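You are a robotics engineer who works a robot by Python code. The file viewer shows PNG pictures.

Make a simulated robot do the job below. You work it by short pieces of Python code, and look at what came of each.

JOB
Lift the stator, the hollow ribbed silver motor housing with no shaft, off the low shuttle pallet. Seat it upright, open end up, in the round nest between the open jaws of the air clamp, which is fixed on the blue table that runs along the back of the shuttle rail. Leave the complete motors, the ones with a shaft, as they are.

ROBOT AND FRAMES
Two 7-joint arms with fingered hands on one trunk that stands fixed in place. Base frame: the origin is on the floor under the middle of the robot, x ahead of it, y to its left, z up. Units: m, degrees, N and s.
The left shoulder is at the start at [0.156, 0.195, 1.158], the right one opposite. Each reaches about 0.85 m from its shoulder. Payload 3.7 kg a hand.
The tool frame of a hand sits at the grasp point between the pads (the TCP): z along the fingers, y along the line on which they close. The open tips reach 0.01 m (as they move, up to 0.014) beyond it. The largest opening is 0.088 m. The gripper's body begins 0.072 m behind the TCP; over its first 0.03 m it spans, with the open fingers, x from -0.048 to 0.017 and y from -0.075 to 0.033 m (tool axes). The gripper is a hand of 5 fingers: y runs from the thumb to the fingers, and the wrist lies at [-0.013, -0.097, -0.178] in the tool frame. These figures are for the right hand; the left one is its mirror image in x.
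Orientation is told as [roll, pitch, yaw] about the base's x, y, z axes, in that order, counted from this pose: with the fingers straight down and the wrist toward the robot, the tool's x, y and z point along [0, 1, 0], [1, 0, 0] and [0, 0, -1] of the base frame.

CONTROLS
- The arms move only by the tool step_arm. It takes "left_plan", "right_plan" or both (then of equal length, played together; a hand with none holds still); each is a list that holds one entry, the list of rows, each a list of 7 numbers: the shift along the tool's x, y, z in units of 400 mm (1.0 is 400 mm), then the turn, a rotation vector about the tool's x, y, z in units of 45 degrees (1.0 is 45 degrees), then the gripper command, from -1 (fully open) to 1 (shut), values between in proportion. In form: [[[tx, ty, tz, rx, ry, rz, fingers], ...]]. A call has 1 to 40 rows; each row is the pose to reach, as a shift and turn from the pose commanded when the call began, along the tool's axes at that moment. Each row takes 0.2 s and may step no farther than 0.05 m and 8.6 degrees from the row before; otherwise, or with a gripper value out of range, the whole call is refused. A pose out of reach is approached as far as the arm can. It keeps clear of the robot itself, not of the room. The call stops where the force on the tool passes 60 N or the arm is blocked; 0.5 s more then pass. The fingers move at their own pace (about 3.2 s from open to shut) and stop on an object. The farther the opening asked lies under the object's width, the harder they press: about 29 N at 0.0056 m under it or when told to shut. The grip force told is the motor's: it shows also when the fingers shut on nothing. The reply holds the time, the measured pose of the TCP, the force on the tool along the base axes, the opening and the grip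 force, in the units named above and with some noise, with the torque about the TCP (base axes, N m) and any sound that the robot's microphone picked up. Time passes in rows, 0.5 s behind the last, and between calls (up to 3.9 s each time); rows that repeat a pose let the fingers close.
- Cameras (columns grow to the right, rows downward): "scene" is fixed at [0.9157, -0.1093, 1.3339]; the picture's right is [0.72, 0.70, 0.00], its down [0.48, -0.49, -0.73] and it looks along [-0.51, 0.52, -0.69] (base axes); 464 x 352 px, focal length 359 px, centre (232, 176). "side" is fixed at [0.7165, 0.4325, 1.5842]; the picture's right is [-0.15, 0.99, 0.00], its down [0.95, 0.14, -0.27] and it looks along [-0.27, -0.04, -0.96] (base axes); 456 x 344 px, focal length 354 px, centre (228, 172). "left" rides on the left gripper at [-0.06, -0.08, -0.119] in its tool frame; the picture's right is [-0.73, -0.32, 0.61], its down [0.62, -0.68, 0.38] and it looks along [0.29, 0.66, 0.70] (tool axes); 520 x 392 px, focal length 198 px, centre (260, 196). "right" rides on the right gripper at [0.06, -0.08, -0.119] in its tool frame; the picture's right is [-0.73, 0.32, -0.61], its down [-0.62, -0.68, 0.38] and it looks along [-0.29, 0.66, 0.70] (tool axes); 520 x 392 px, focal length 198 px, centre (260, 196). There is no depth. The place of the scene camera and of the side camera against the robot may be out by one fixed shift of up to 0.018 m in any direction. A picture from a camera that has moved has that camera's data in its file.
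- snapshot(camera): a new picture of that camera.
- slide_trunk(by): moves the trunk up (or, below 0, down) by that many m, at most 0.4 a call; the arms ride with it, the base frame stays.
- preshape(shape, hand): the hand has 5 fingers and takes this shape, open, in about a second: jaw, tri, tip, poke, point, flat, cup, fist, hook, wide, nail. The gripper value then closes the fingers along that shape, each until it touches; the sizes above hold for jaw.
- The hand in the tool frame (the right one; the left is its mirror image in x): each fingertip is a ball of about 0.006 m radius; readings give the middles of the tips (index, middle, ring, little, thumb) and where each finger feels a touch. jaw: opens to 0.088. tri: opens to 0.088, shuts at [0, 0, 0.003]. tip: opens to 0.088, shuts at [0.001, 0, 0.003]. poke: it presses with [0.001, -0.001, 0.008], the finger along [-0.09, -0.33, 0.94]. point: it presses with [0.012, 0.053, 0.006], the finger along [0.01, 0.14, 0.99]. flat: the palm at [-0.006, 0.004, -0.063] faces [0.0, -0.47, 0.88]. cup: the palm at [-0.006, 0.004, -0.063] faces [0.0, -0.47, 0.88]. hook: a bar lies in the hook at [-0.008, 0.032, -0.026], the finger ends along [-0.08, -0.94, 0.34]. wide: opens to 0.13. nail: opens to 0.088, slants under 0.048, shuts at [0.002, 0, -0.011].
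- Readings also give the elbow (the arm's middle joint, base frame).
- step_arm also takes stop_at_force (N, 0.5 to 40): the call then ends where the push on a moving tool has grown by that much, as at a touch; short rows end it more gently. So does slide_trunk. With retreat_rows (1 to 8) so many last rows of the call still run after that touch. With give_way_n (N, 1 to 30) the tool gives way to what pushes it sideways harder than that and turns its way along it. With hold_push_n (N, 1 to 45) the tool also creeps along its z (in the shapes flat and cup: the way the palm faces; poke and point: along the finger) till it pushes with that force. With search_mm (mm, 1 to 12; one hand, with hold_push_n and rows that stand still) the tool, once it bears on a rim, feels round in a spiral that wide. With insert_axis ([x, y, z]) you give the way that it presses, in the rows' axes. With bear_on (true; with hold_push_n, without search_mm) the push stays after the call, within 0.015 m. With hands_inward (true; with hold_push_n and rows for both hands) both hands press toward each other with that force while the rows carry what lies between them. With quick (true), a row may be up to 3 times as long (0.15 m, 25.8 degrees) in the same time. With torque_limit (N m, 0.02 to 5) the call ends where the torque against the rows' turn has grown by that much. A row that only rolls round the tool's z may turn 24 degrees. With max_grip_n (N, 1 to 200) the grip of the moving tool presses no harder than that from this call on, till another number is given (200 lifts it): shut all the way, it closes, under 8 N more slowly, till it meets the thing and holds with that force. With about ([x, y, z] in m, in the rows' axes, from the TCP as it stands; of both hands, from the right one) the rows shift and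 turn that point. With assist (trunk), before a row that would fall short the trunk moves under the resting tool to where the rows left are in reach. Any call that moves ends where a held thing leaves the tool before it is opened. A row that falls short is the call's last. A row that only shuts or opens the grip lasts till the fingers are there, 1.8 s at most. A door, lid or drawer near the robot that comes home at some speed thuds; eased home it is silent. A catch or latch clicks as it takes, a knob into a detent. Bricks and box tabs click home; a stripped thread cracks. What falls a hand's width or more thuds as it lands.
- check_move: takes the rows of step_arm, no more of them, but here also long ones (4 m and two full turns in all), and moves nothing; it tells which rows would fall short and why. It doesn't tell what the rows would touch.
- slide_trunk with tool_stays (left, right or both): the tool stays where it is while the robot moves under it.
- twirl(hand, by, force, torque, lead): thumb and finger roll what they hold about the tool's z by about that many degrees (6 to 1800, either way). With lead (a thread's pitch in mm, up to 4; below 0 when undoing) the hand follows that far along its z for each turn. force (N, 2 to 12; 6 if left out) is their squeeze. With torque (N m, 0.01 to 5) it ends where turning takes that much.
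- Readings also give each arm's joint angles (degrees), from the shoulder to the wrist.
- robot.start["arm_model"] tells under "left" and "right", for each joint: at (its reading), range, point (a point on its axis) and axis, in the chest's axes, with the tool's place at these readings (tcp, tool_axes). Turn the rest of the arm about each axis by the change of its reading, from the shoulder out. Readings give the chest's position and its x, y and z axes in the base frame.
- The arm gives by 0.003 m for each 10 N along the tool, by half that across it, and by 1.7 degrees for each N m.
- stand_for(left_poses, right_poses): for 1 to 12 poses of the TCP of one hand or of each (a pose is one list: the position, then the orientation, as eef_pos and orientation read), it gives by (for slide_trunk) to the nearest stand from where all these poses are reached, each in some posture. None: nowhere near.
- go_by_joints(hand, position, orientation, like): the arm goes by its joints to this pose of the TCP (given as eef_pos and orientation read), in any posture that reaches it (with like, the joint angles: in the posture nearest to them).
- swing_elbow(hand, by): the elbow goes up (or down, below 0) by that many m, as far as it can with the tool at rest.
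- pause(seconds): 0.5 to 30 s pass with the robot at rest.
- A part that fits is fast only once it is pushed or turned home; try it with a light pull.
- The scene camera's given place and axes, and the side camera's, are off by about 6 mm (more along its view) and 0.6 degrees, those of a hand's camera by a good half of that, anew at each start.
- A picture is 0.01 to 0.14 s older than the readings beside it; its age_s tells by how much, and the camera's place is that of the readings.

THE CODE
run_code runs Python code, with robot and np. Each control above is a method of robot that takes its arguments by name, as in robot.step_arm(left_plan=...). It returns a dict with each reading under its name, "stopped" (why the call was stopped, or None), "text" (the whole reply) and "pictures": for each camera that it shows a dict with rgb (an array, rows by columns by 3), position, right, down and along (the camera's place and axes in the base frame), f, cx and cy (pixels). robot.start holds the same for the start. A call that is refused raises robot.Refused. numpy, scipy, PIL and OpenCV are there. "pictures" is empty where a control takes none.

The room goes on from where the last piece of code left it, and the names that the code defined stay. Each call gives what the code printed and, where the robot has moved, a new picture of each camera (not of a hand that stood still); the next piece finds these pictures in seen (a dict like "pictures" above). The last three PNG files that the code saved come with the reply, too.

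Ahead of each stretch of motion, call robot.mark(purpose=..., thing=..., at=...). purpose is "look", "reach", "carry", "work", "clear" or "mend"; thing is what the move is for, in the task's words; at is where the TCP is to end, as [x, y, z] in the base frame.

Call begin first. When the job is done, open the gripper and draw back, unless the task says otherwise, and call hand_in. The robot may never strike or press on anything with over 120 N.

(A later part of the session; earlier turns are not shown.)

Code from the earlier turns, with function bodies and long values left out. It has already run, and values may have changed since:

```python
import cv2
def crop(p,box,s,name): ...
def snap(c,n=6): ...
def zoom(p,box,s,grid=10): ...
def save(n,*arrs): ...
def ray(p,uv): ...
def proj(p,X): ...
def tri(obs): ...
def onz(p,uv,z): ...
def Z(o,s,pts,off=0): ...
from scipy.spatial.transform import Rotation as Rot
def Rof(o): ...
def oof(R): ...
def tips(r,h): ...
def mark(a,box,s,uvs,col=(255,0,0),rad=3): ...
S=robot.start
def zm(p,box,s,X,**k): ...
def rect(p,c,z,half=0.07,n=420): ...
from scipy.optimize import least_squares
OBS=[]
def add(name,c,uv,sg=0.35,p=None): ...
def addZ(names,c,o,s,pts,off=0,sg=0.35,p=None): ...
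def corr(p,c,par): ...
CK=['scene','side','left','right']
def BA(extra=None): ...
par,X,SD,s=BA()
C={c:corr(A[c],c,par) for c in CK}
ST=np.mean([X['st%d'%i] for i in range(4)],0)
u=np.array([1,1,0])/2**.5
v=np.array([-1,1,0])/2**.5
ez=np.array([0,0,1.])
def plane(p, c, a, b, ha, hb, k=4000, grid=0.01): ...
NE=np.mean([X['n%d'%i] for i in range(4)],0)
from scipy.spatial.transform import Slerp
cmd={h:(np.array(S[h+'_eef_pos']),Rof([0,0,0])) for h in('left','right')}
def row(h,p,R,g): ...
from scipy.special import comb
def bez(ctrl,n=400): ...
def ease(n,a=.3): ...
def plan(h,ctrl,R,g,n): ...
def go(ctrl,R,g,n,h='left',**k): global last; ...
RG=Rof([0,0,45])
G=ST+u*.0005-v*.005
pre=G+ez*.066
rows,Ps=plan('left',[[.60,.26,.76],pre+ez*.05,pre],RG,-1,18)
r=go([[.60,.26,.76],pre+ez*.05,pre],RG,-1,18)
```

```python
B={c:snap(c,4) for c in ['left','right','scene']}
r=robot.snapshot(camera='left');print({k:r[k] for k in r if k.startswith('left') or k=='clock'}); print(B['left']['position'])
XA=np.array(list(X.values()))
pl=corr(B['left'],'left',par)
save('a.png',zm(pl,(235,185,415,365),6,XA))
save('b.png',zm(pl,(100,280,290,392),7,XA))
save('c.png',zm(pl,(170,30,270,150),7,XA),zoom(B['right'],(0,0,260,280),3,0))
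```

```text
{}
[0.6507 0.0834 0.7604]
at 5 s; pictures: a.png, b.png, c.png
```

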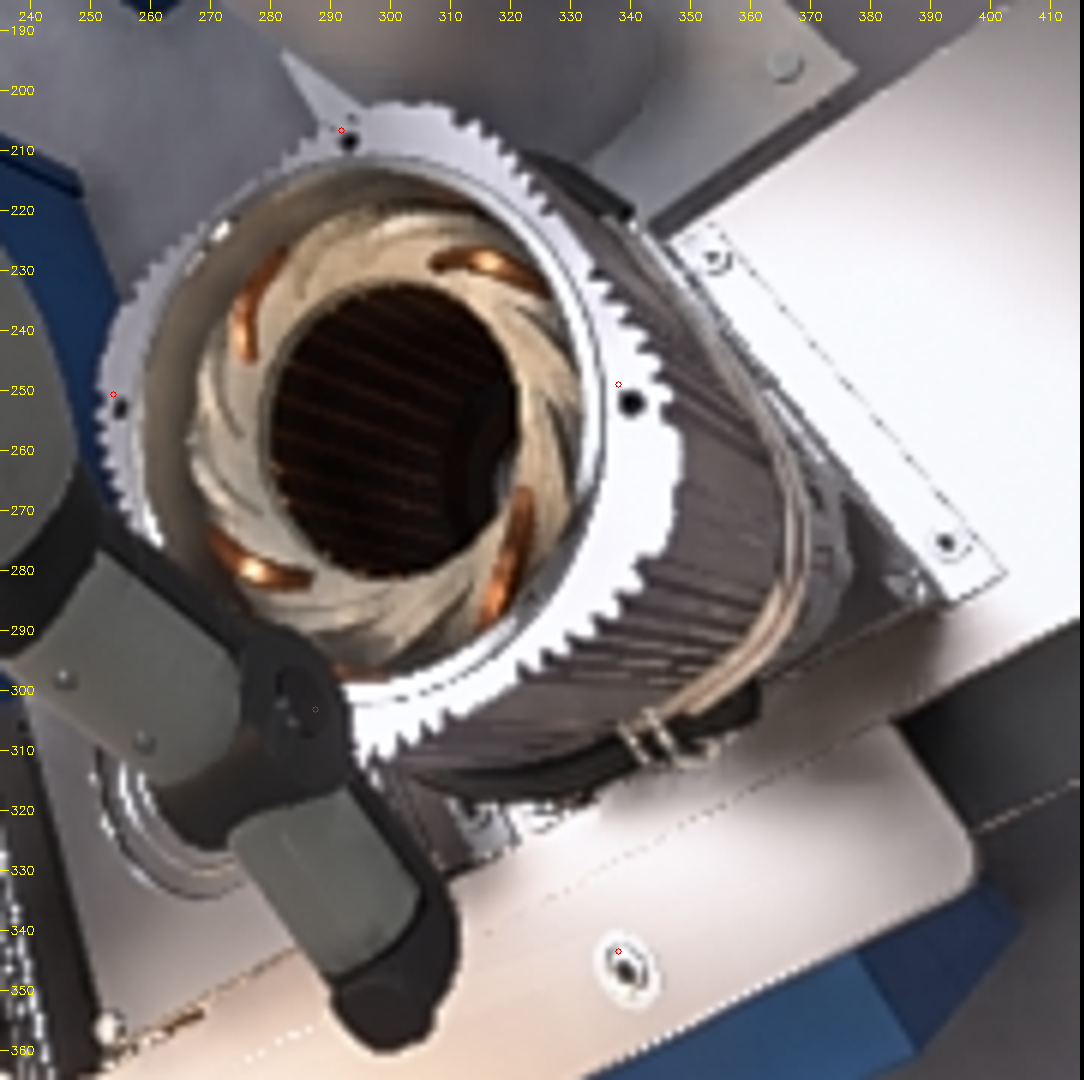

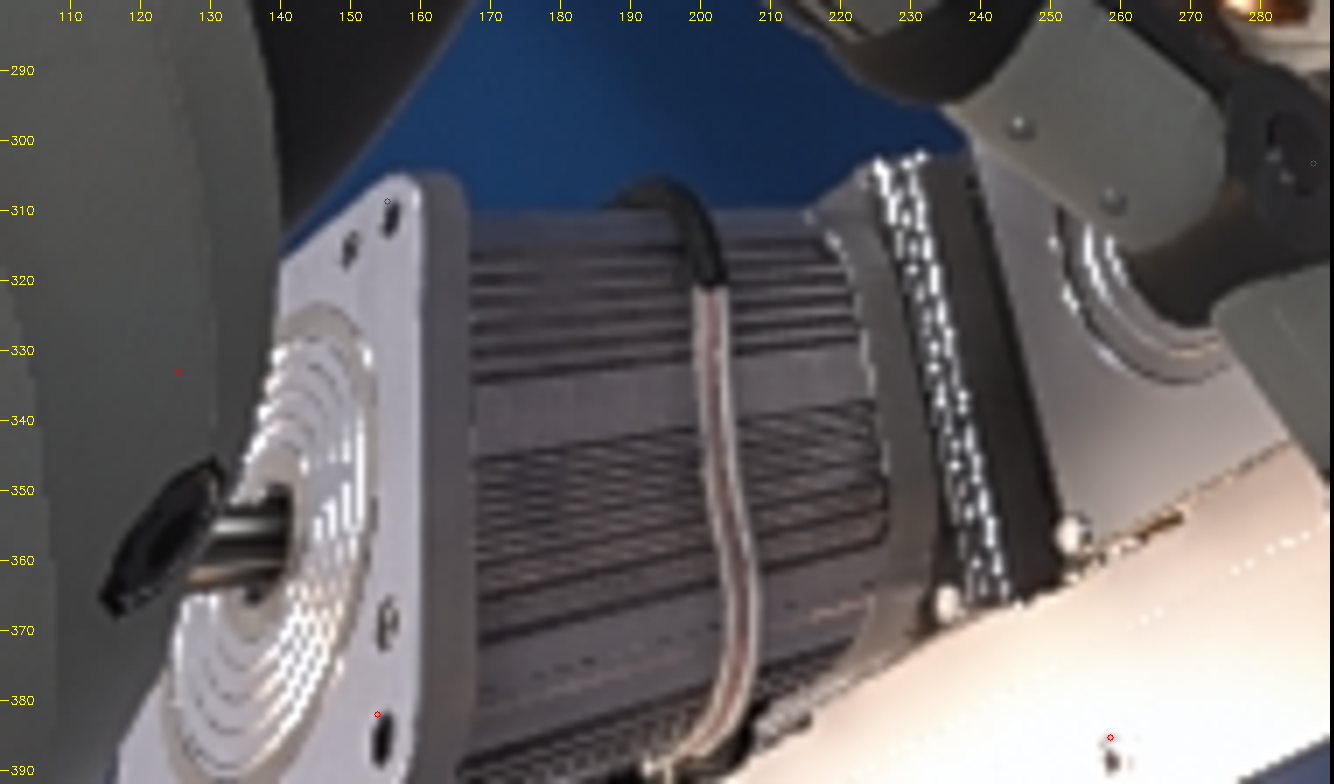

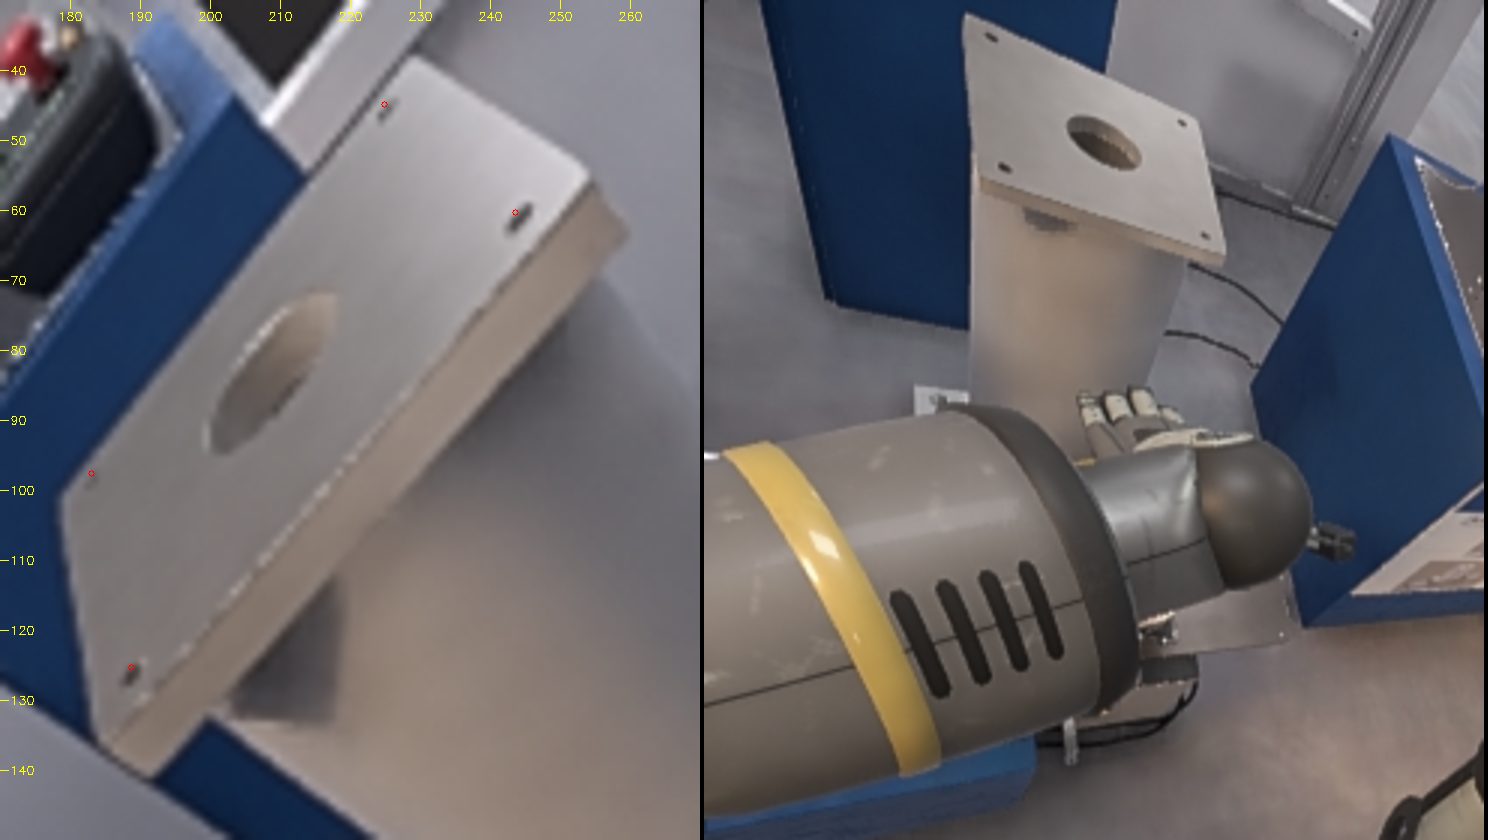

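```python
addZ(['st1','st2','st3','s0'],'left',(235,185),6,[(120,408),(349,141),(631,402),(626,971)],0,0.4,B['left'])
addZ(['m2','m3','s1'],'left',(100,280),7,[(391,218),(382,738),(1113,761)],0,0.5,B['left'])
addZ(['p0','p1','p2','p3'],'left',(170,30),7,[(132,674),(93,480),(387,110),(519,218)],0,0.4,B['left'])
par,X,SD,s=BA()
print(par,s.cost,len(s.fun))
for n in X: print(n,X[n],SD[n],[ (o[1][:2],np.round(proj(corr(o[2],o[1],par),X[n])-o[3],1).tolist()) for o in OBS if o[0]==n])
ST=np.mean([X['st%d'%i] for i in range(4)],0); NE=np.mean([X['n%d'%i] for i in range(4)],0);print(ST,NE)
pl=corr(B['left'],'left',par)
save('a.png',plane(pl,ST,u,v,.06,.06,6000),plane(pl,ST-u*.044-ez*.05,-v,ez,.06,.07,5000))
print([robot.snapshot(camera='left')['pictures']['left']['position'] for i in range(4)])
```

```text
{'scene': array([ 0.0001,  0.0009,  0.0076, -0.0034, -0.0021, -0.0009]), 'side': array([-0.0009, -0.0006, -0.0032,  0.0039, -0.0007,  0.0028]), 'left': array([-0.0005, -0.0015, -0.0016,  0.0047,  0.0009,  0.0041]), 'right': array([ 0.0013,  0.0022,  0.0036, -0.0008,  0.0034, -0.0037]), 'shift': array([-0.004 , -0.0006, -0.0052])} 22.850712200245994 244
st0 [0.617  0.1717 0.5979] [0.0012 0.0012 0.002 ] [('sc', [0.1, 0.3]), ('si', [-0.1, -0.1]), ('ri', [-0.2, -0.2]), ('le', [0.1, 0.1])]
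st1 [0.6499 0.2238 0.5979] [0.0011 0.0011 0.0019] [('sc', [0.0, 0.0]), ('si', [-0.1, -0.3]), ('ri', [0.2, 0.2]), ('le', [-0.3, 0.2]), ('le', [-0.1, -0.0])]
st2 [0.702  0.1911 0.5978] [0.0011 0.0011 0.002 ] [('sc', [0.1, -0.0]), ('si', [0.1, -0.1]), ('ri', [0.2, -0.3]), ('le', [0.1, -0.1]), ('le', [0.0, 0.2])]
st3 [0.6698 0.1388 0.5978] [0.0012 0.0012 0.002 ] [('sc', [-0.2, -0.1]), ('si', [-0.1, 0.3]), ('ri', [-0.1, 0.0]), ('le', [-0.2, -0.1]), ('le', [0.0, 0.0])]
m0 [0.4418 0.3476 0.6103] [0.0013 0.0012 0.002 ] [('sc', [0.1, 0.0]), ('si', [-0.0, 0.1]), ('le', [0.1, 0.1])]
m1 [0.4935 0.3993 0.6102] [0.0013 0.0012 0.002 ] [('sc', [-0.1, -0.1]), ('si', [0.1, 0.2]), ('le', [0.1, -0.1])]
m2 [0.5452 0.3475 0.6101] [0.0011 0.0011 0.0019] [('sc', [0.2, -0.1]), ('si', [-0.0, -0.1]), ('le', [0.0, 0.1]), ('ri', [0.1, 0.1]), ('le', [-0.2, -0.1])]
m3 [0.4936 0.2958 0.6102] [0.0012 0.0011 0.0019] [('sc', [0.1, 0.0]), ('si', [0.0, 0.1]), ('le', [0.0, 0.1]), ('ri', [0.0, 0.1]), ('le', [-0.2, -0.0])]
p0 [0.8434 0.4531 0.6281] [0.0009 0.0011 0.0021] [('sc', [-0.0, 0.1]), ('si', [-0.0, -0.1]), ('le', [-0.2, 0.2]), ('ri', [-0.1, 0.0]), ('le', [0.1, -0.1])]
p1 [0.954  0.5637 0.6279] [0.0011 0.0013 0.0021] [('sc', [-0.1, 0.1]), ('le', [0.0, 0.1]), ('ri', [-0.0, -0.1]), ('le', [-0.1, -0.2])]
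p3 [0.9539 0.3431 0.628 ] [0.0011 0.0011 0.0021] [('sc', [0.1, -0.1]), ('le', [0.1, -0.1]), ('ri', [0.0, 0.0]), ('le', [0.1, 0.0])]
p2 [1.0639 0.4534 0.628 ] [0.0017 0.0014 0.0021] [('le', [0.1, 0.1]), ('ri', [0.0, -0.0]), ('le', [-0.1, -0.1])]
f0 [ 0.5162 -0.1944  0.0097] [0.0028 0.0035 0.0048] [('ri', [0.1, -0.0]), ('si', [0.1, -0.1])]
f1 [ 0.5614 -0.1468  0.0097] [0.0025 0.0031 0.0045] [('ri', [0.1, 0.2]), ('si', [0.1, -0.1]), ('le', [-0.2, -0.2])]
f2 [ 0.6091 -0.1939  0.0093] [0.0026 0.0033 0.0045] [('ri', [-0.0, -0.1]), ('si', [0.1, -0.1]), ('le', [0.1, -0.1])]
s0 [0.572  0.1671 0.4619] [0.0013 0.0013 0.0022] [('sc', [-0.1, -0.3]), ('si', [-0.8, 0.3]), ('le', [0.2, -0.2]), ('ri', [-0.5, 0.2]), ('le', [-0.0, -0.1])]
s1 [0.4729 0.2632 0.462 ] [0.0014 0.0013 0.0022] [('sc', [-0.5, -0.3]), ('si', [0.0, 0.6]), ('le', [0.2, 0.2]), ('ri', [-0.0, 0.1]), ('le', [0.1, -0.2])]
n0 [0.4555 0.7362 0.6506] [0.0016 0.0019 0.0029] [('sc', [-0.3, 0.6]), ('si', [0.4, -0.4]), ('le', [0.0, -0.4])]
n1 [0.4987 0.7777 0.6507] [0.0019 0.0022 0.0029] [('sc', [0.4, 0.8]), ('si', [0.1, -0.3])]
n2 [0.5487 0.7269 0.6506] [0.0017 0.002  0.0029] [('sc', [0.4, -0.2]), ('si', [-0.1, -0.1])]
n3 [0.5071 0.6842 0.6506] [0.0018 0.002  0.0029] [('sc', [0.8, -0.1]), ('si', [-0.2, -0.3])]
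b0 [0.4747 0.6367 0.6401] [0.0018 0.0019 0.0032] [('sc', [0.0, 0.0]), ('si', [0.0, -0.0])]
b1 [0.5971 0.7586 0.6401] [0.0016 0.0021 0.0032] [('sc', [-0.1, -0.1]), ('si', [0.0, 0.1])]
h0 [0.4691 0.5904 0.6317] [0.0019 0.002  0.0032] [('sc', [-0.3, 0.2]), ('si', [0.3, 0.2])]
h1 [0.6168 0.7419 0.6316] [0.0015 0.0021 0.0032] [('sc', [0.0, -0.3]), ('si', [-0.2, 0.1])]
j0 [0.4604 0.6342 0.6862] [0.002  0.0022 0.0034] [('sc', [-0.6, 0.5]), ('si', [0.6, 0.3])]
j1 [0.5948 0.7739 0.686 ] [0.0016 0.0022 0.0034] [('sc', [0.2, -0.7]), ('si', [-0.3, 0.0])]
c0 [0.3215 0.6287 0.638 ] [0.0016 0.002  0.0035] [('sc', [-0.1, 0.2]), ('si', [0.0, -0.2]), ('le', [-0.2, -0.1])]
t0 [0.4462 0.4818 0.625 ] [0.0022 0.0021 0.004 ] [('sc', [-0.0, -0.0]), ('si', [0.0, 0.0])]
[0.6597 0.1814 0.5979] [0.5025 0.7313 0.6506]
[array([0.6507, 0.0834, 0.7604]), array([0.6507, 0.0834, 0.7604]), array([0.6507, 0.0834, 0.7604]), array([0.6507, 0.0834, 0.7604])]
at 5 s; pictures: a.png
```

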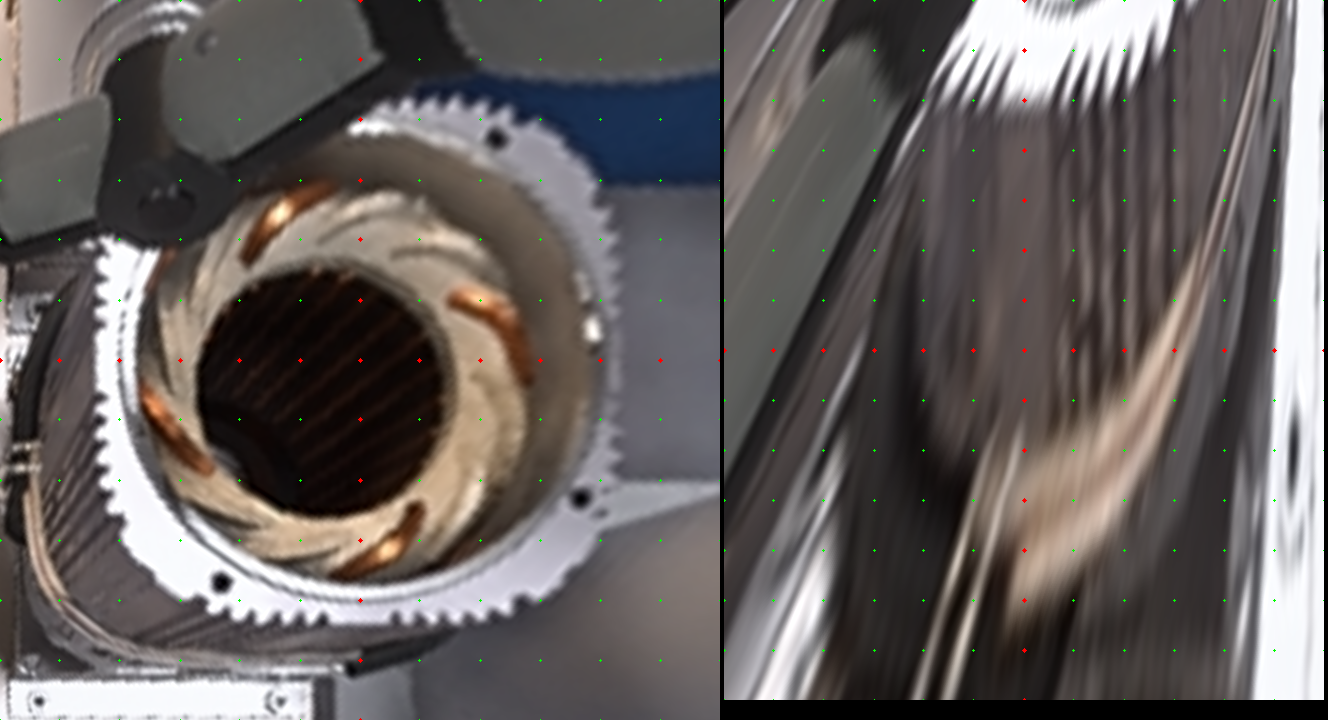

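```python
def brief(r):
    print('stopped',r['stopped'])
    for l in r['text'].split('\n'):
        if not l.startswith('right_') or l.startswith('right_elbow'): print(l)
def go(ctrl,R,g,n,h='left',**k):
    global last
    rows,Ps=plan(h,ctrl,R,g,n)
    last=robot.step_arm(**{h+'_plan':[rows]},**k)
    cmd[h]=(Ps[-1],R) if not last['stopped'] else (np.array(last[h+'_eef_pos']),Rof(last[h+'_orientation']))
    brief(last);return last
cmd['left']=(np.array(last['left_eef_pos']),RG)
G=ST-v*.005; G[2]=0.574
robot.mark(purpose='reach',thing='stator',at=[float(x) for x in G])
r=go([G+ez*.03,G],RG,-0.7,8)
if not r['stopped'] and np.linalg.norm(r['left_wrist_force'])<4:
    last=robot.step_arm(left_plan=[[[0,0,0,0,0,0,1]]]);brief(last)
```

```text
stopped None
clock: 7.1
left_eef_pos: [0.6633, 0.1754, 0.5733]
left_orientation: [0.0, 0.2, 44.8]
left_wrist_force: [-1.8, -1.0, 3.0]
left_moment: [-0.08, 0.02, 0.0]
left_opening: 0.1098
left_gripper_force: 0.0
left_shape: wide
left_fingertips: [[-0.0043, 0.0603, -0.0035], [0.0092, 0.0606, -0.0035], [0.0233, 0.0616, -0.0073], [0.0377, 0.058, -0.0245], [-0.0012, -0.0614, -0.0051]]
left_touch: [-, -, -, -, [0.0018, -0.043, -0.0276]]
left_joint angles: [45.6, 6.3, -32.0, 53.9, -19.6, -63.0, 81.8]
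left_elbow: [0.3183, 0.2153, 0.8667]
right_elbow: [0.4831, -0.2703, 1.1507]
left joints allow a turn about the tool's z of: [70.0, -30.0]
trunk travel left (down, up): [-0.18, 0.235]
chest position: [0.1365, 0.0002, 1.1661]
chest axes: [[0.9341, 0.0, -0.357], [0.0, 1.0, 0.0001], [0.357, -0.0001, 0.9341]]
stopped None
clock: 8.8
left_eef_pos: [0.6628, 0.1768, 0.5748]
left_orientation: [-0.1, 0.2, 44.7]
left_wrist_force: [-3.4, 0.8, 7.4]
left_mean force: [-1.7, -0.4, 3.88]
left_moment: [-0.08, 0.0, -0.21]
left_opening: 0.0979
left_gripper_force: 21.7
left_shape: wide
left_fingertips: [[-0.0048, 0.0529, -0.001], [0.0087, 0.0484, 0.0021], [0.0227, 0.0477, 0.0], [0.0373, 0.0509, -0.0177], [-0.0009, -0.0516, -0.001]]
left_touch: [[-0.0057, 0.0449, -0.0254], [0.0084, 0.0453, 0.0031], [0.0241, 0.0443, -0.0261], [0.0365, 0.0408, -0.0263], [-0.0017, -0.0436, -0.0258]]
left_joint angles: [45.4, 6.5, -31.9, 54.5, -19.5, -63.1, 81.4]
left_elbow: [0.3138, 0.2147, 0.8665]
right_elbow: [0.4831, -0.2703, 1.1507]
left joints allow a turn about the tool's z of: [70.0, -30.0]
trunk travel left (down, up): [-0.18, 0.235]
chest position: [0.1359, -0.0006, 1.1665]
chest axes: [[0.9344, 0.0001, -0.3563], [0.0, 1.0, 0.0001], [0.3563, -0.0001, 0.9344]]
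at 9 s; pictures: scene, left, side
```

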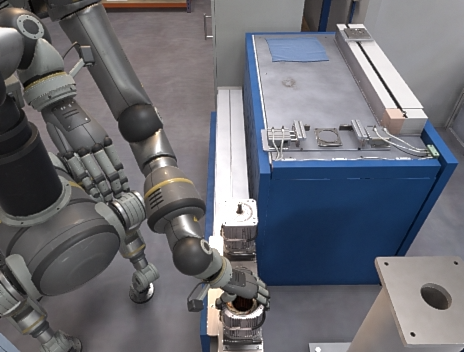

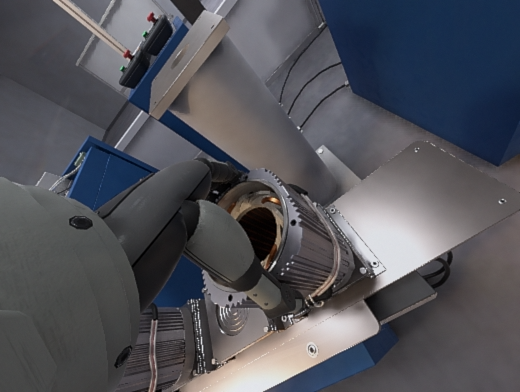

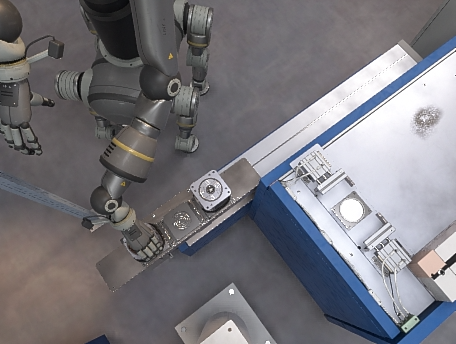

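```python
P0=snap('left',3)
robot.mark(purpose='carry',thing='stator',at=[float(x) for x in G+ez*.04])
r=go([G+ez*.04],RG,1,7)
P1=snap('left',3)
save('a.png',zoom(P0,(190,150,390,340),4),zoom(P1,(190,150,390,340),4))
```

```text
stopped stopped in row 7 (left hand): the held thing left the tool; the commanded pose is now the measured one
clock: 11.3
left_eef_pos: [0.6675, 0.1824, 0.6217]
left_orientation: [-0.3, -1.1, 45.0]
left_wrist_force: [1.5, 2.8, -2.8]
left_moment: [0.08, 0.02, 0.0]
left_opening: 0.0092
left_gripper_force: 28.5
left_shape: wide
left_fingertips: [[-0.0051, 0.0091, 0.0017], [0.0055, 0.009, 0.0051], [0.0235, 0.0245, -0.0002], [0.0359, 0.0489, -0.0173], [-0.0022, -0.0014, -0.0013]]
left_touch: [[-0.0041, 0.006, 0.0025], [0.0039, 0.0058, 0.007], -, -, [-0.0004, -0.0014, 0.0043]]
left_joint angles: [44.1, 9.7, -31.5, 66.8, -17.5, -71.4, 77.9]
left_elbow: [0.3104, 0.2355, 0.8642]
right_elbow: [0.4803, -0.271, 1.1481]
left joints allow a turn about the tool's z of: [130.0, -50.0]
trunk travel left (down, up): [-0.18, 0.235]
chest position: [0.1366, 0.0005, 1.1658]
chest axes: [[0.9332, -0.0001, -0.3594], [0.0, 1.0, -0.0003], [0.3594, 0.0002, 0.9332]]
stopped in row 7 (left hand): the held thing left the tool; the commanded pose is now the measured one
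at 11 s; pictures: scene, left, side, a.png
```

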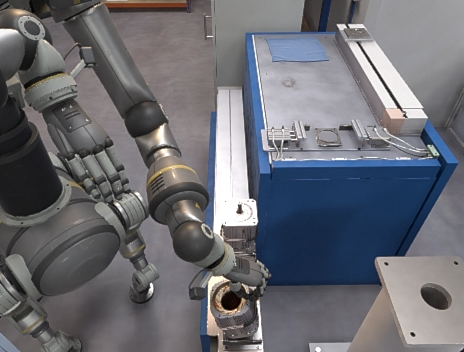

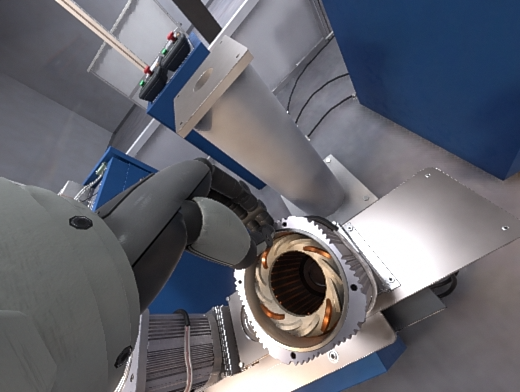

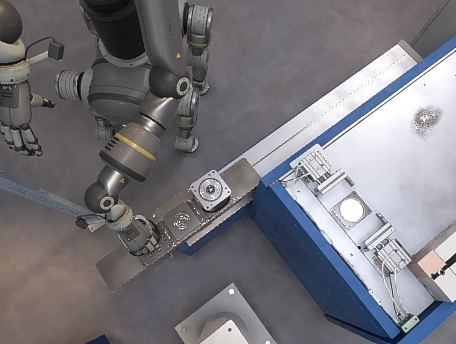

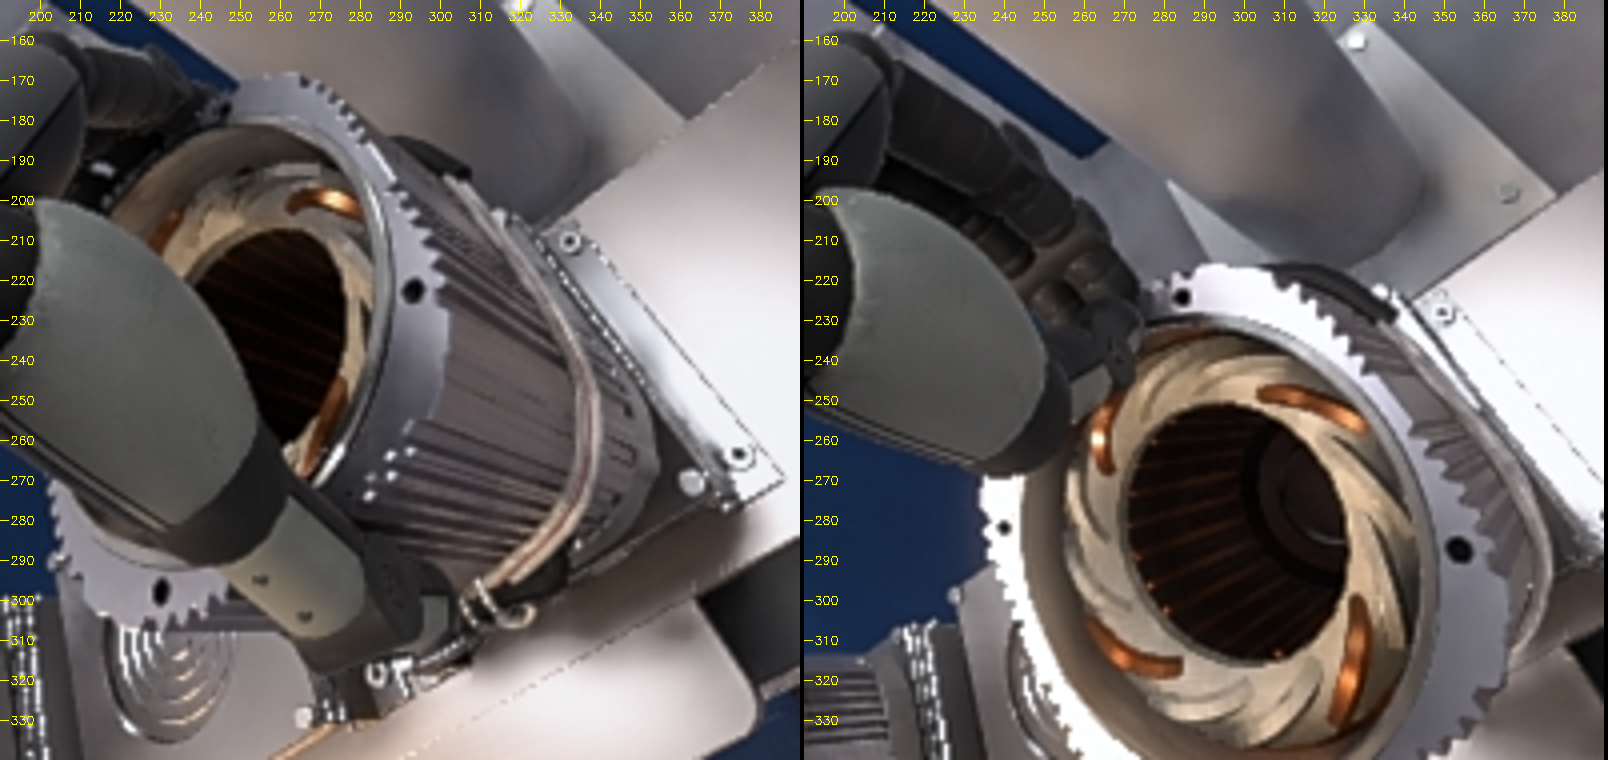

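```python
D={c:snap(c,4) for c in CK}
print({c:(D[c]['age_s'],D[c]['position']) for c in D}, P1['position'])
save('a.png',zoom(D['left'],(200,170,400,392),5))
save('b.png',zoom(D['scene'],(195,245,285,352),8),zoom(D['side'],(100,195,190,285),8))
save('c.png',zoom(D['right'],(0,100,260,300),4))
```

```text
{'scene': (0.128, array([ 0.9157, -0.1093,  1.3339])), 'side': (0.134, array([0.7165, 0.4325, 1.5842])), 'left': (0.128, array([0.6517, 0.0818, 0.7403])), 'right': (0.114, array([0.4165, 0.1009, 1.077 ]))} [0.6517 0.0818 0.7403]
at 11 s; pictures: a.png, b.png, c.png
```

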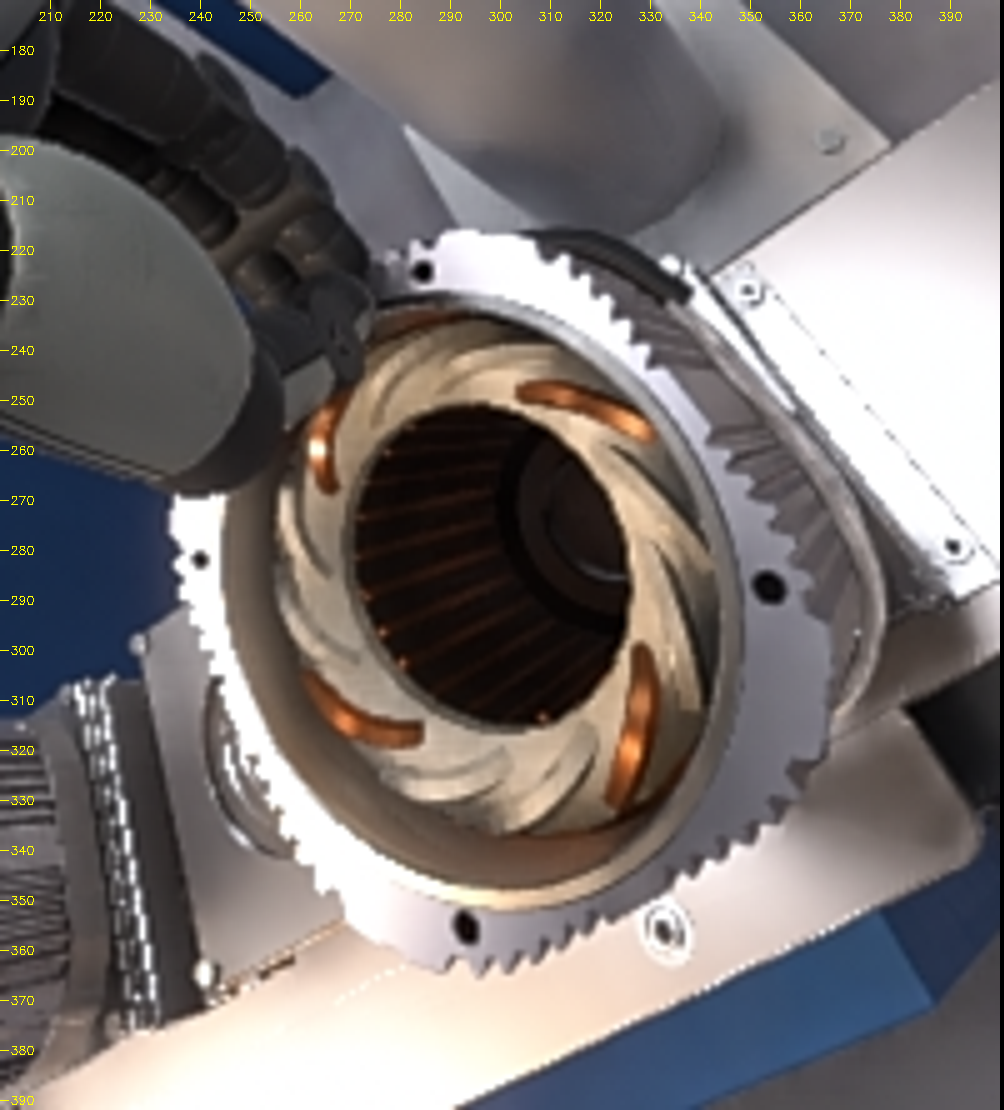

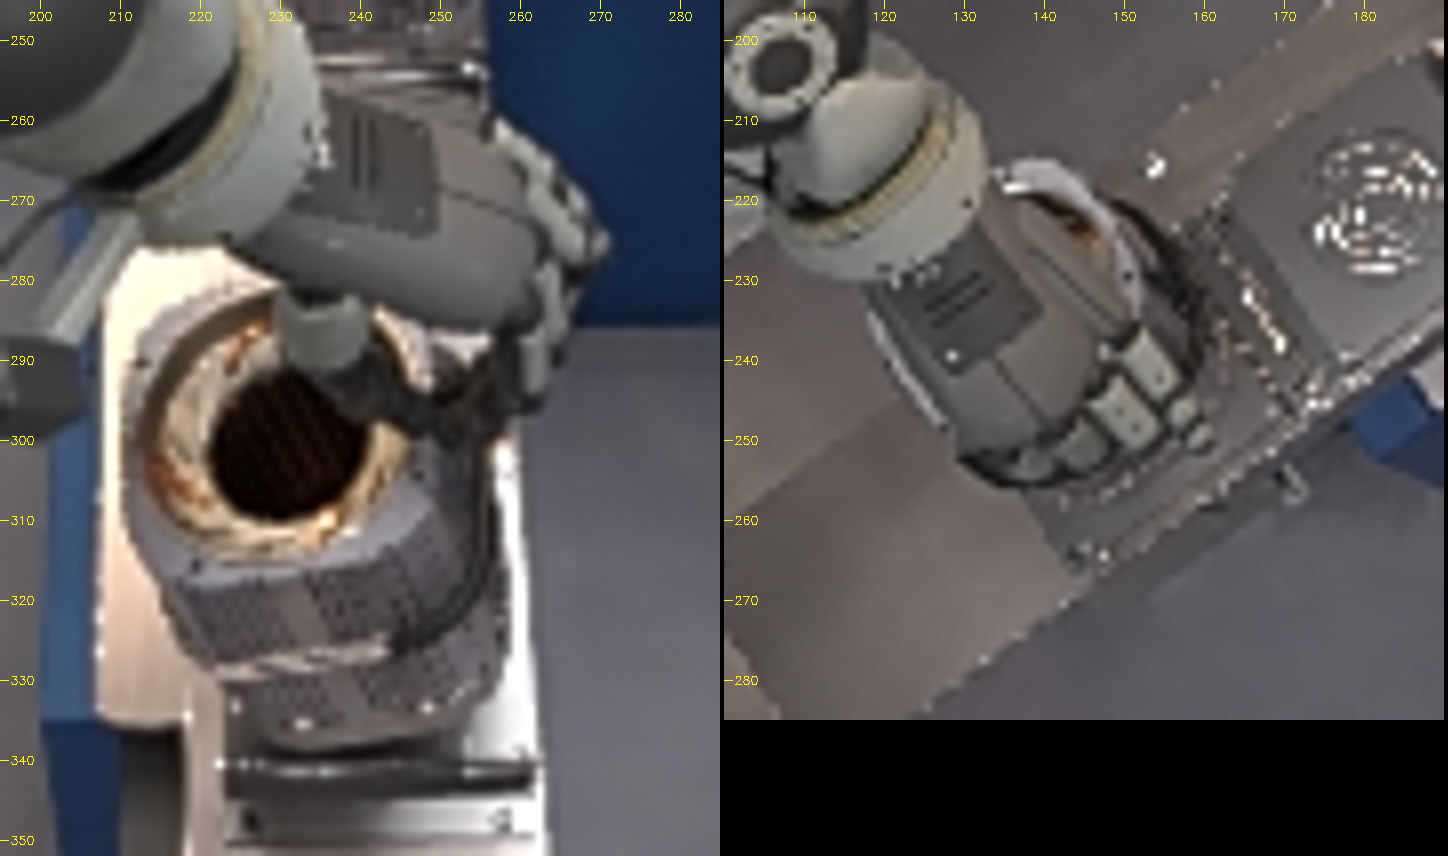

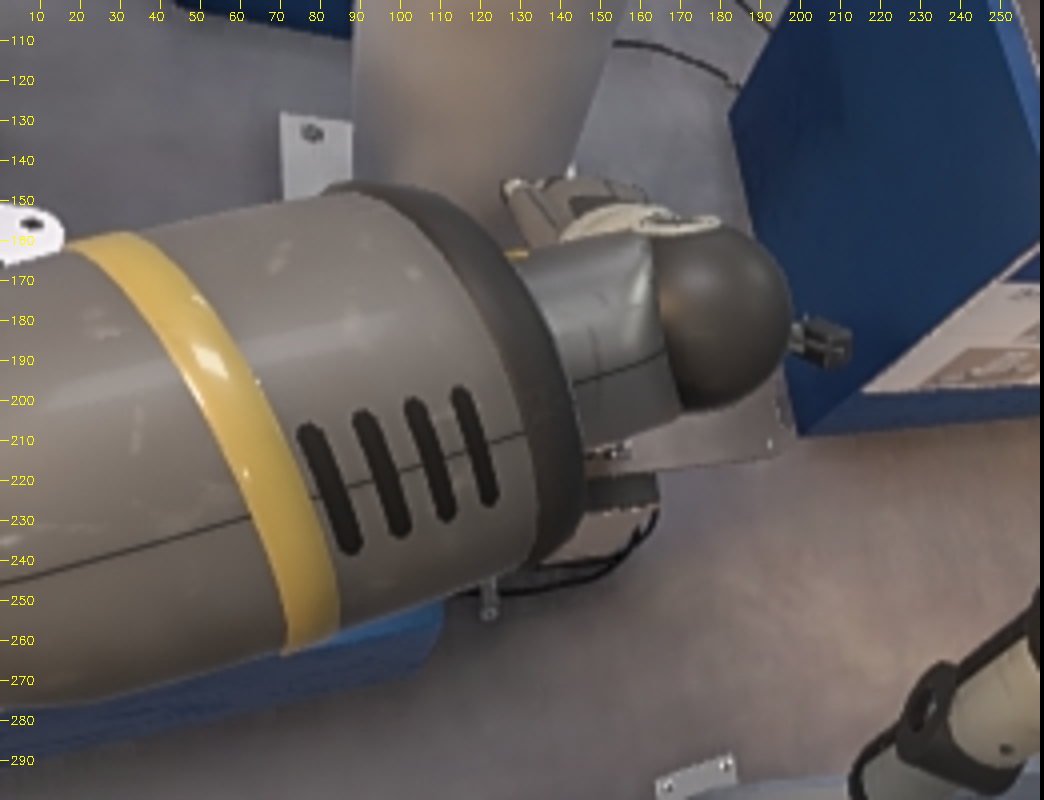

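```python
UV=np.array([u,v,ez]).T
HL=np.array([UV.T@(X['st%d'%i]-ST) for i in range(4)]);print(HL)
a_,b_=0.0368,0.0231
HL=np.array([[-a_,b_,0],[b_,a_,0],[a_,-b_,0],[-b_,-a_,0]])
def fitpose(obs,p0):
    def res(x):
        R=UV@Rot.from_rotvec(x[3:]).as_matrix()
        return np.concatenate([(proj(p,x[:3]+R@HL[i])-uv)*w for p,i,uv,w in obs])
    s=least_squares(res,np.r_[p0,0,0,0]);print('top',s.x[:3],'rotvec uvz',np.degrees(s.x[3:]),'res',np.round(s.fun,1))
    return s.x[:3],UV@Rot.from_rotvec(s.x[3:]).as_matrix()
pl=corr(D['left'],'left',par);ps=corr(D['scene'],'scene',par)
o=[(pl,i,uv,1) for i,uv in enumerate(Z((200,170),5,[(466,928),(200,560),(423,271),(768,587)]))]
o+=[(ps,i,uv,1) for i,uv in zip((0,3),Z((195,245),8,[(142,362),(195,566)]))]
c,R=fitpose(o,ST)
print('shift uvz',UV.T@(c-ST),'bottom',UV.T@(c-R[:,2]*.105-ST))
Rt=Rof(last['left_orientation']);pt=np.array(last['left_eef_pos'])
print('tips in stator frame',(tips(last,'left')-c)@R)
print([R.T@(pt+Rt@np.array(t)-c) for t in [[-0.0041, 0.006, 0.0025], [0.0039, 0.0058, 0.007],[-0.0004, -0.0014, 0.0043]]])
pl0=corr(P0,'left',par)
fitpose([(pl0,i,uv,1) for i,uv in zip((0,2,3),Z((190,150),4,[(161,591),(226,108),(413,291)]))],ST)
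```

```text
[[-0.0371  0.0233  0.0001]
 [ 0.0231  0.0369  0.    ]
 [ 0.0369 -0.0231 -0.    ]
 [-0.0229 -0.0372 -0.    ]]
top [0.6397 0.161  0.606 ] rotvec uvz [  0.1342 -14.0087   2.2707] res [ 0.1 -0.1 -0.  -0.   0.   0.1  0.2 -0.1  0.  -0.4  0.2 -0.5]
shift uvz [-0.0285 -0.0002  0.0081] bottom [-0.0031  0.0005 -0.0938]
tips in stator frame [[ 0.0457 -0.0114  0.0032]
 [ 0.0452 -0.0009 -0.0002]
 [ 0.0622  0.0165  0.0013]
 [ 0.0902  0.028   0.0124]
 [ 0.0362 -0.0081  0.0085]]
[array([ 0.0425, -0.0103,  0.0031]), array([ 0.0416, -0.0023, -0.0013]), array([ 0.035 , -0.0063,  0.003 ])]
top [0.66   0.1806 0.5983] rotvec uvz [-0.3412  0.0501  0.8152] res [-0.  0. -0. -0. -0.  0.]
at 11 s; pictures: none, as the robot has not moved
```

```python
robot.mark(purpose='mend',thing='stator',at=[float(x) for x in pt])
last=robot.pause(seconds=0.8);brief(last)
P2=snap('left',2)
save('a.png',zoom(P2,(200,170,400,392),5))
```

```text
stopped None
clock: 12.1
left_eef_pos: [0.6709, 0.1816, 0.6234]
left_orientation: [-0.5, -1.1, 44.9]
left_wrist_force: [2.3, 3.9, 1.6]
left_mean force: [1.86, 2.93, 0.25]
left_moment: [0.03, -0.08, 0.0]
left_opening: 0.0059
left_gripper_force: 29.1
left_shape: wide
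left_fingertips: [[-0.0028, 0.0044, 0.0003], [0.0081, 0.0073, 0.0052], [0.0234, 0.0158, -0.001], [0.0359, 0.0489, -0.0173], [-0.0004, -0.0028, -0.0009]]
left_touch: [[-0.002, 0.0032, 0.0033], [0.0077, 0.0044, 0.0057], -, -, [0.0033, -0.0012, 0.004]]
left_joint angles: [44.1, 9.7, -31.5, 66.9, -17.5, -71.2, 78.0]
left_elbow: [0.3101, 0.2356, 0.8608]
right_elbow: [0.4819, -0.2704, 1.1524]
trunk travel left (down, up): [-0.18, 0.235]
chest position: [0.1363, 0.0004, 1.1661]
chest axes: [[0.9336, -0.0001, -0.3584], [0.0, 1.0, -0.0002], [0.3584, 0.0002, 0.9336]]
at 12 s; pictures: scene, left, side, a.png
```

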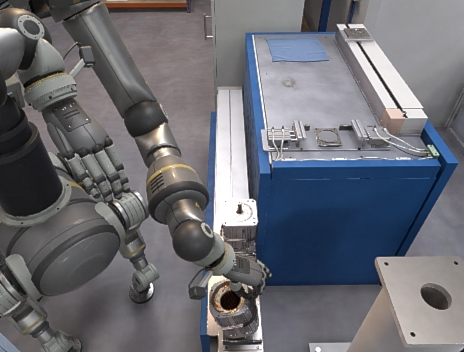

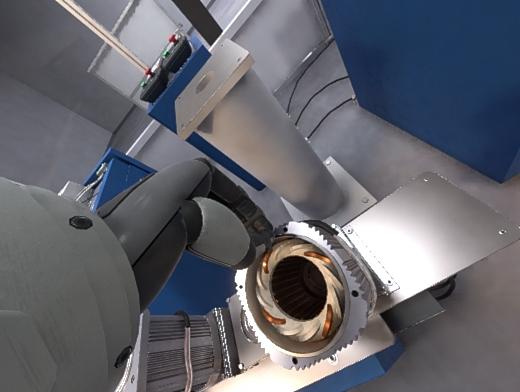

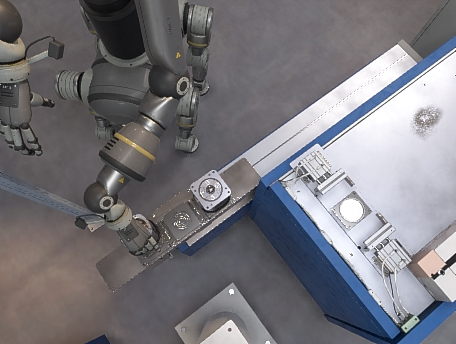

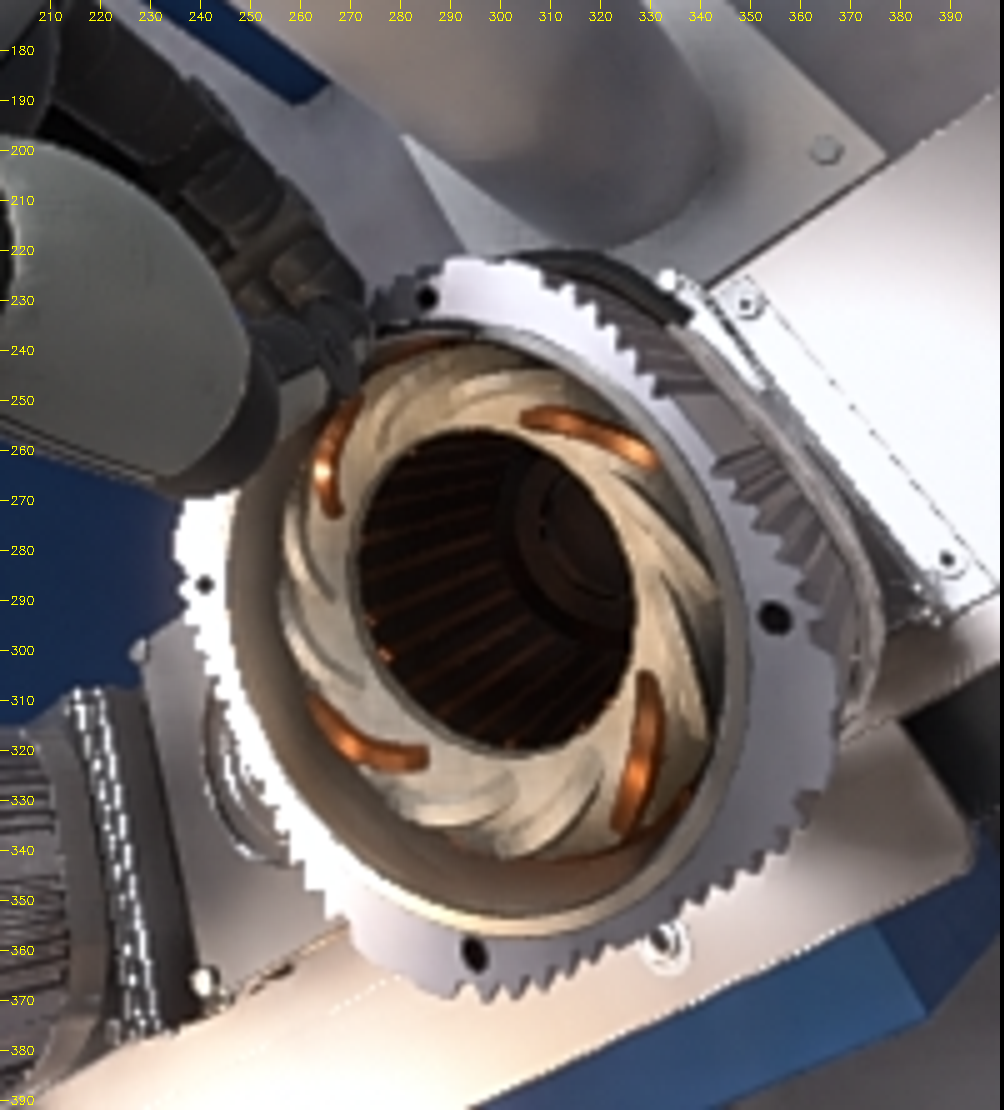

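```python
cmd['left']=(np.array([0.6700,0.1818,0.6230]),Rof([-0.4,-1.1,45]))
p0,Rc=cmd['left']
def arc(t):
    t=np.radians(t); return u*(0.086*np.cos(t)-0.105*np.sin(t))+ez*(0.086*np.sin(t)+0.105*np.cos(t))
ss=ease(10)
Ps=[p0+arc(14.3*(1-s_))-arc(14.3)-ez*0.0008*min(1,3*s_) for s_ in ss]
robot.mark(purpose='mend',thing='stator',at=[float(x) for x in Ps[-1]])
last=robot.step_arm(left_plan=[[row('left',p,Rc,1) for p in Ps]]);brief(last)
cmd['left']=(Ps[-1],Rc) if not last['stopped'] else (np.array(last['left_eef_pos']),Rof(last['left_orientation']))
print(Ps[-1])
D={c:snap(c,3) for c in ['left','scene']}
save('a.png',zoom(D['left'],(200,170,400,392),5),zoom(D['scene'],(195,245,285,352),8))
```

```text
stopped None
clock: 14.5
left_eef_pos: [0.6907, 0.2011, 0.6068]
left_orientation: [-0.5, -1.2, 44.8]
left_wrist_force: [0.1, 2.2, 7.3]
left_moment: [0.0, -0.03, -0.04]
left_opening: 0.0049
left_gripper_force: 29.0
left_shape: wide
left_fingertips: [[-0.0046, 0.0052, 0.0006], [0.0095, 0.0085, 0.0057], [0.0227, 0.0027, -0.0019], [0.0359, 0.0489, -0.0173], [0.0016, -0.0004, -0.0005]]
left_touch: [[-0.0043, 0.0044, 0.0052], [0.0091, 0.0047, 0.0059], -, -, [0.0012, -0.0014, 0.0053]]
left_joint angles: [48.1, 9.0, -30.7, 56.8, -16.8, -64.5, 78.0]
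left_elbow: [0.3309, 0.2318, 0.874]
right_elbow: [0.4842, -0.268, 1.1519]
left joints allow a turn about the tool's z of: [70.0, -40.0]
trunk travel left (down, up): [-0.18, 0.235]
chest position: [0.1369, 0.0005, 1.1658]
chest axes: [[0.9337, 0.0, -0.358], [0.0, 1.0, 0.0], [0.358, 0.0, 0.9337]]
[0.6902 0.202  0.6042]
at 15 s; pictures: scene, left, side, a.png
```

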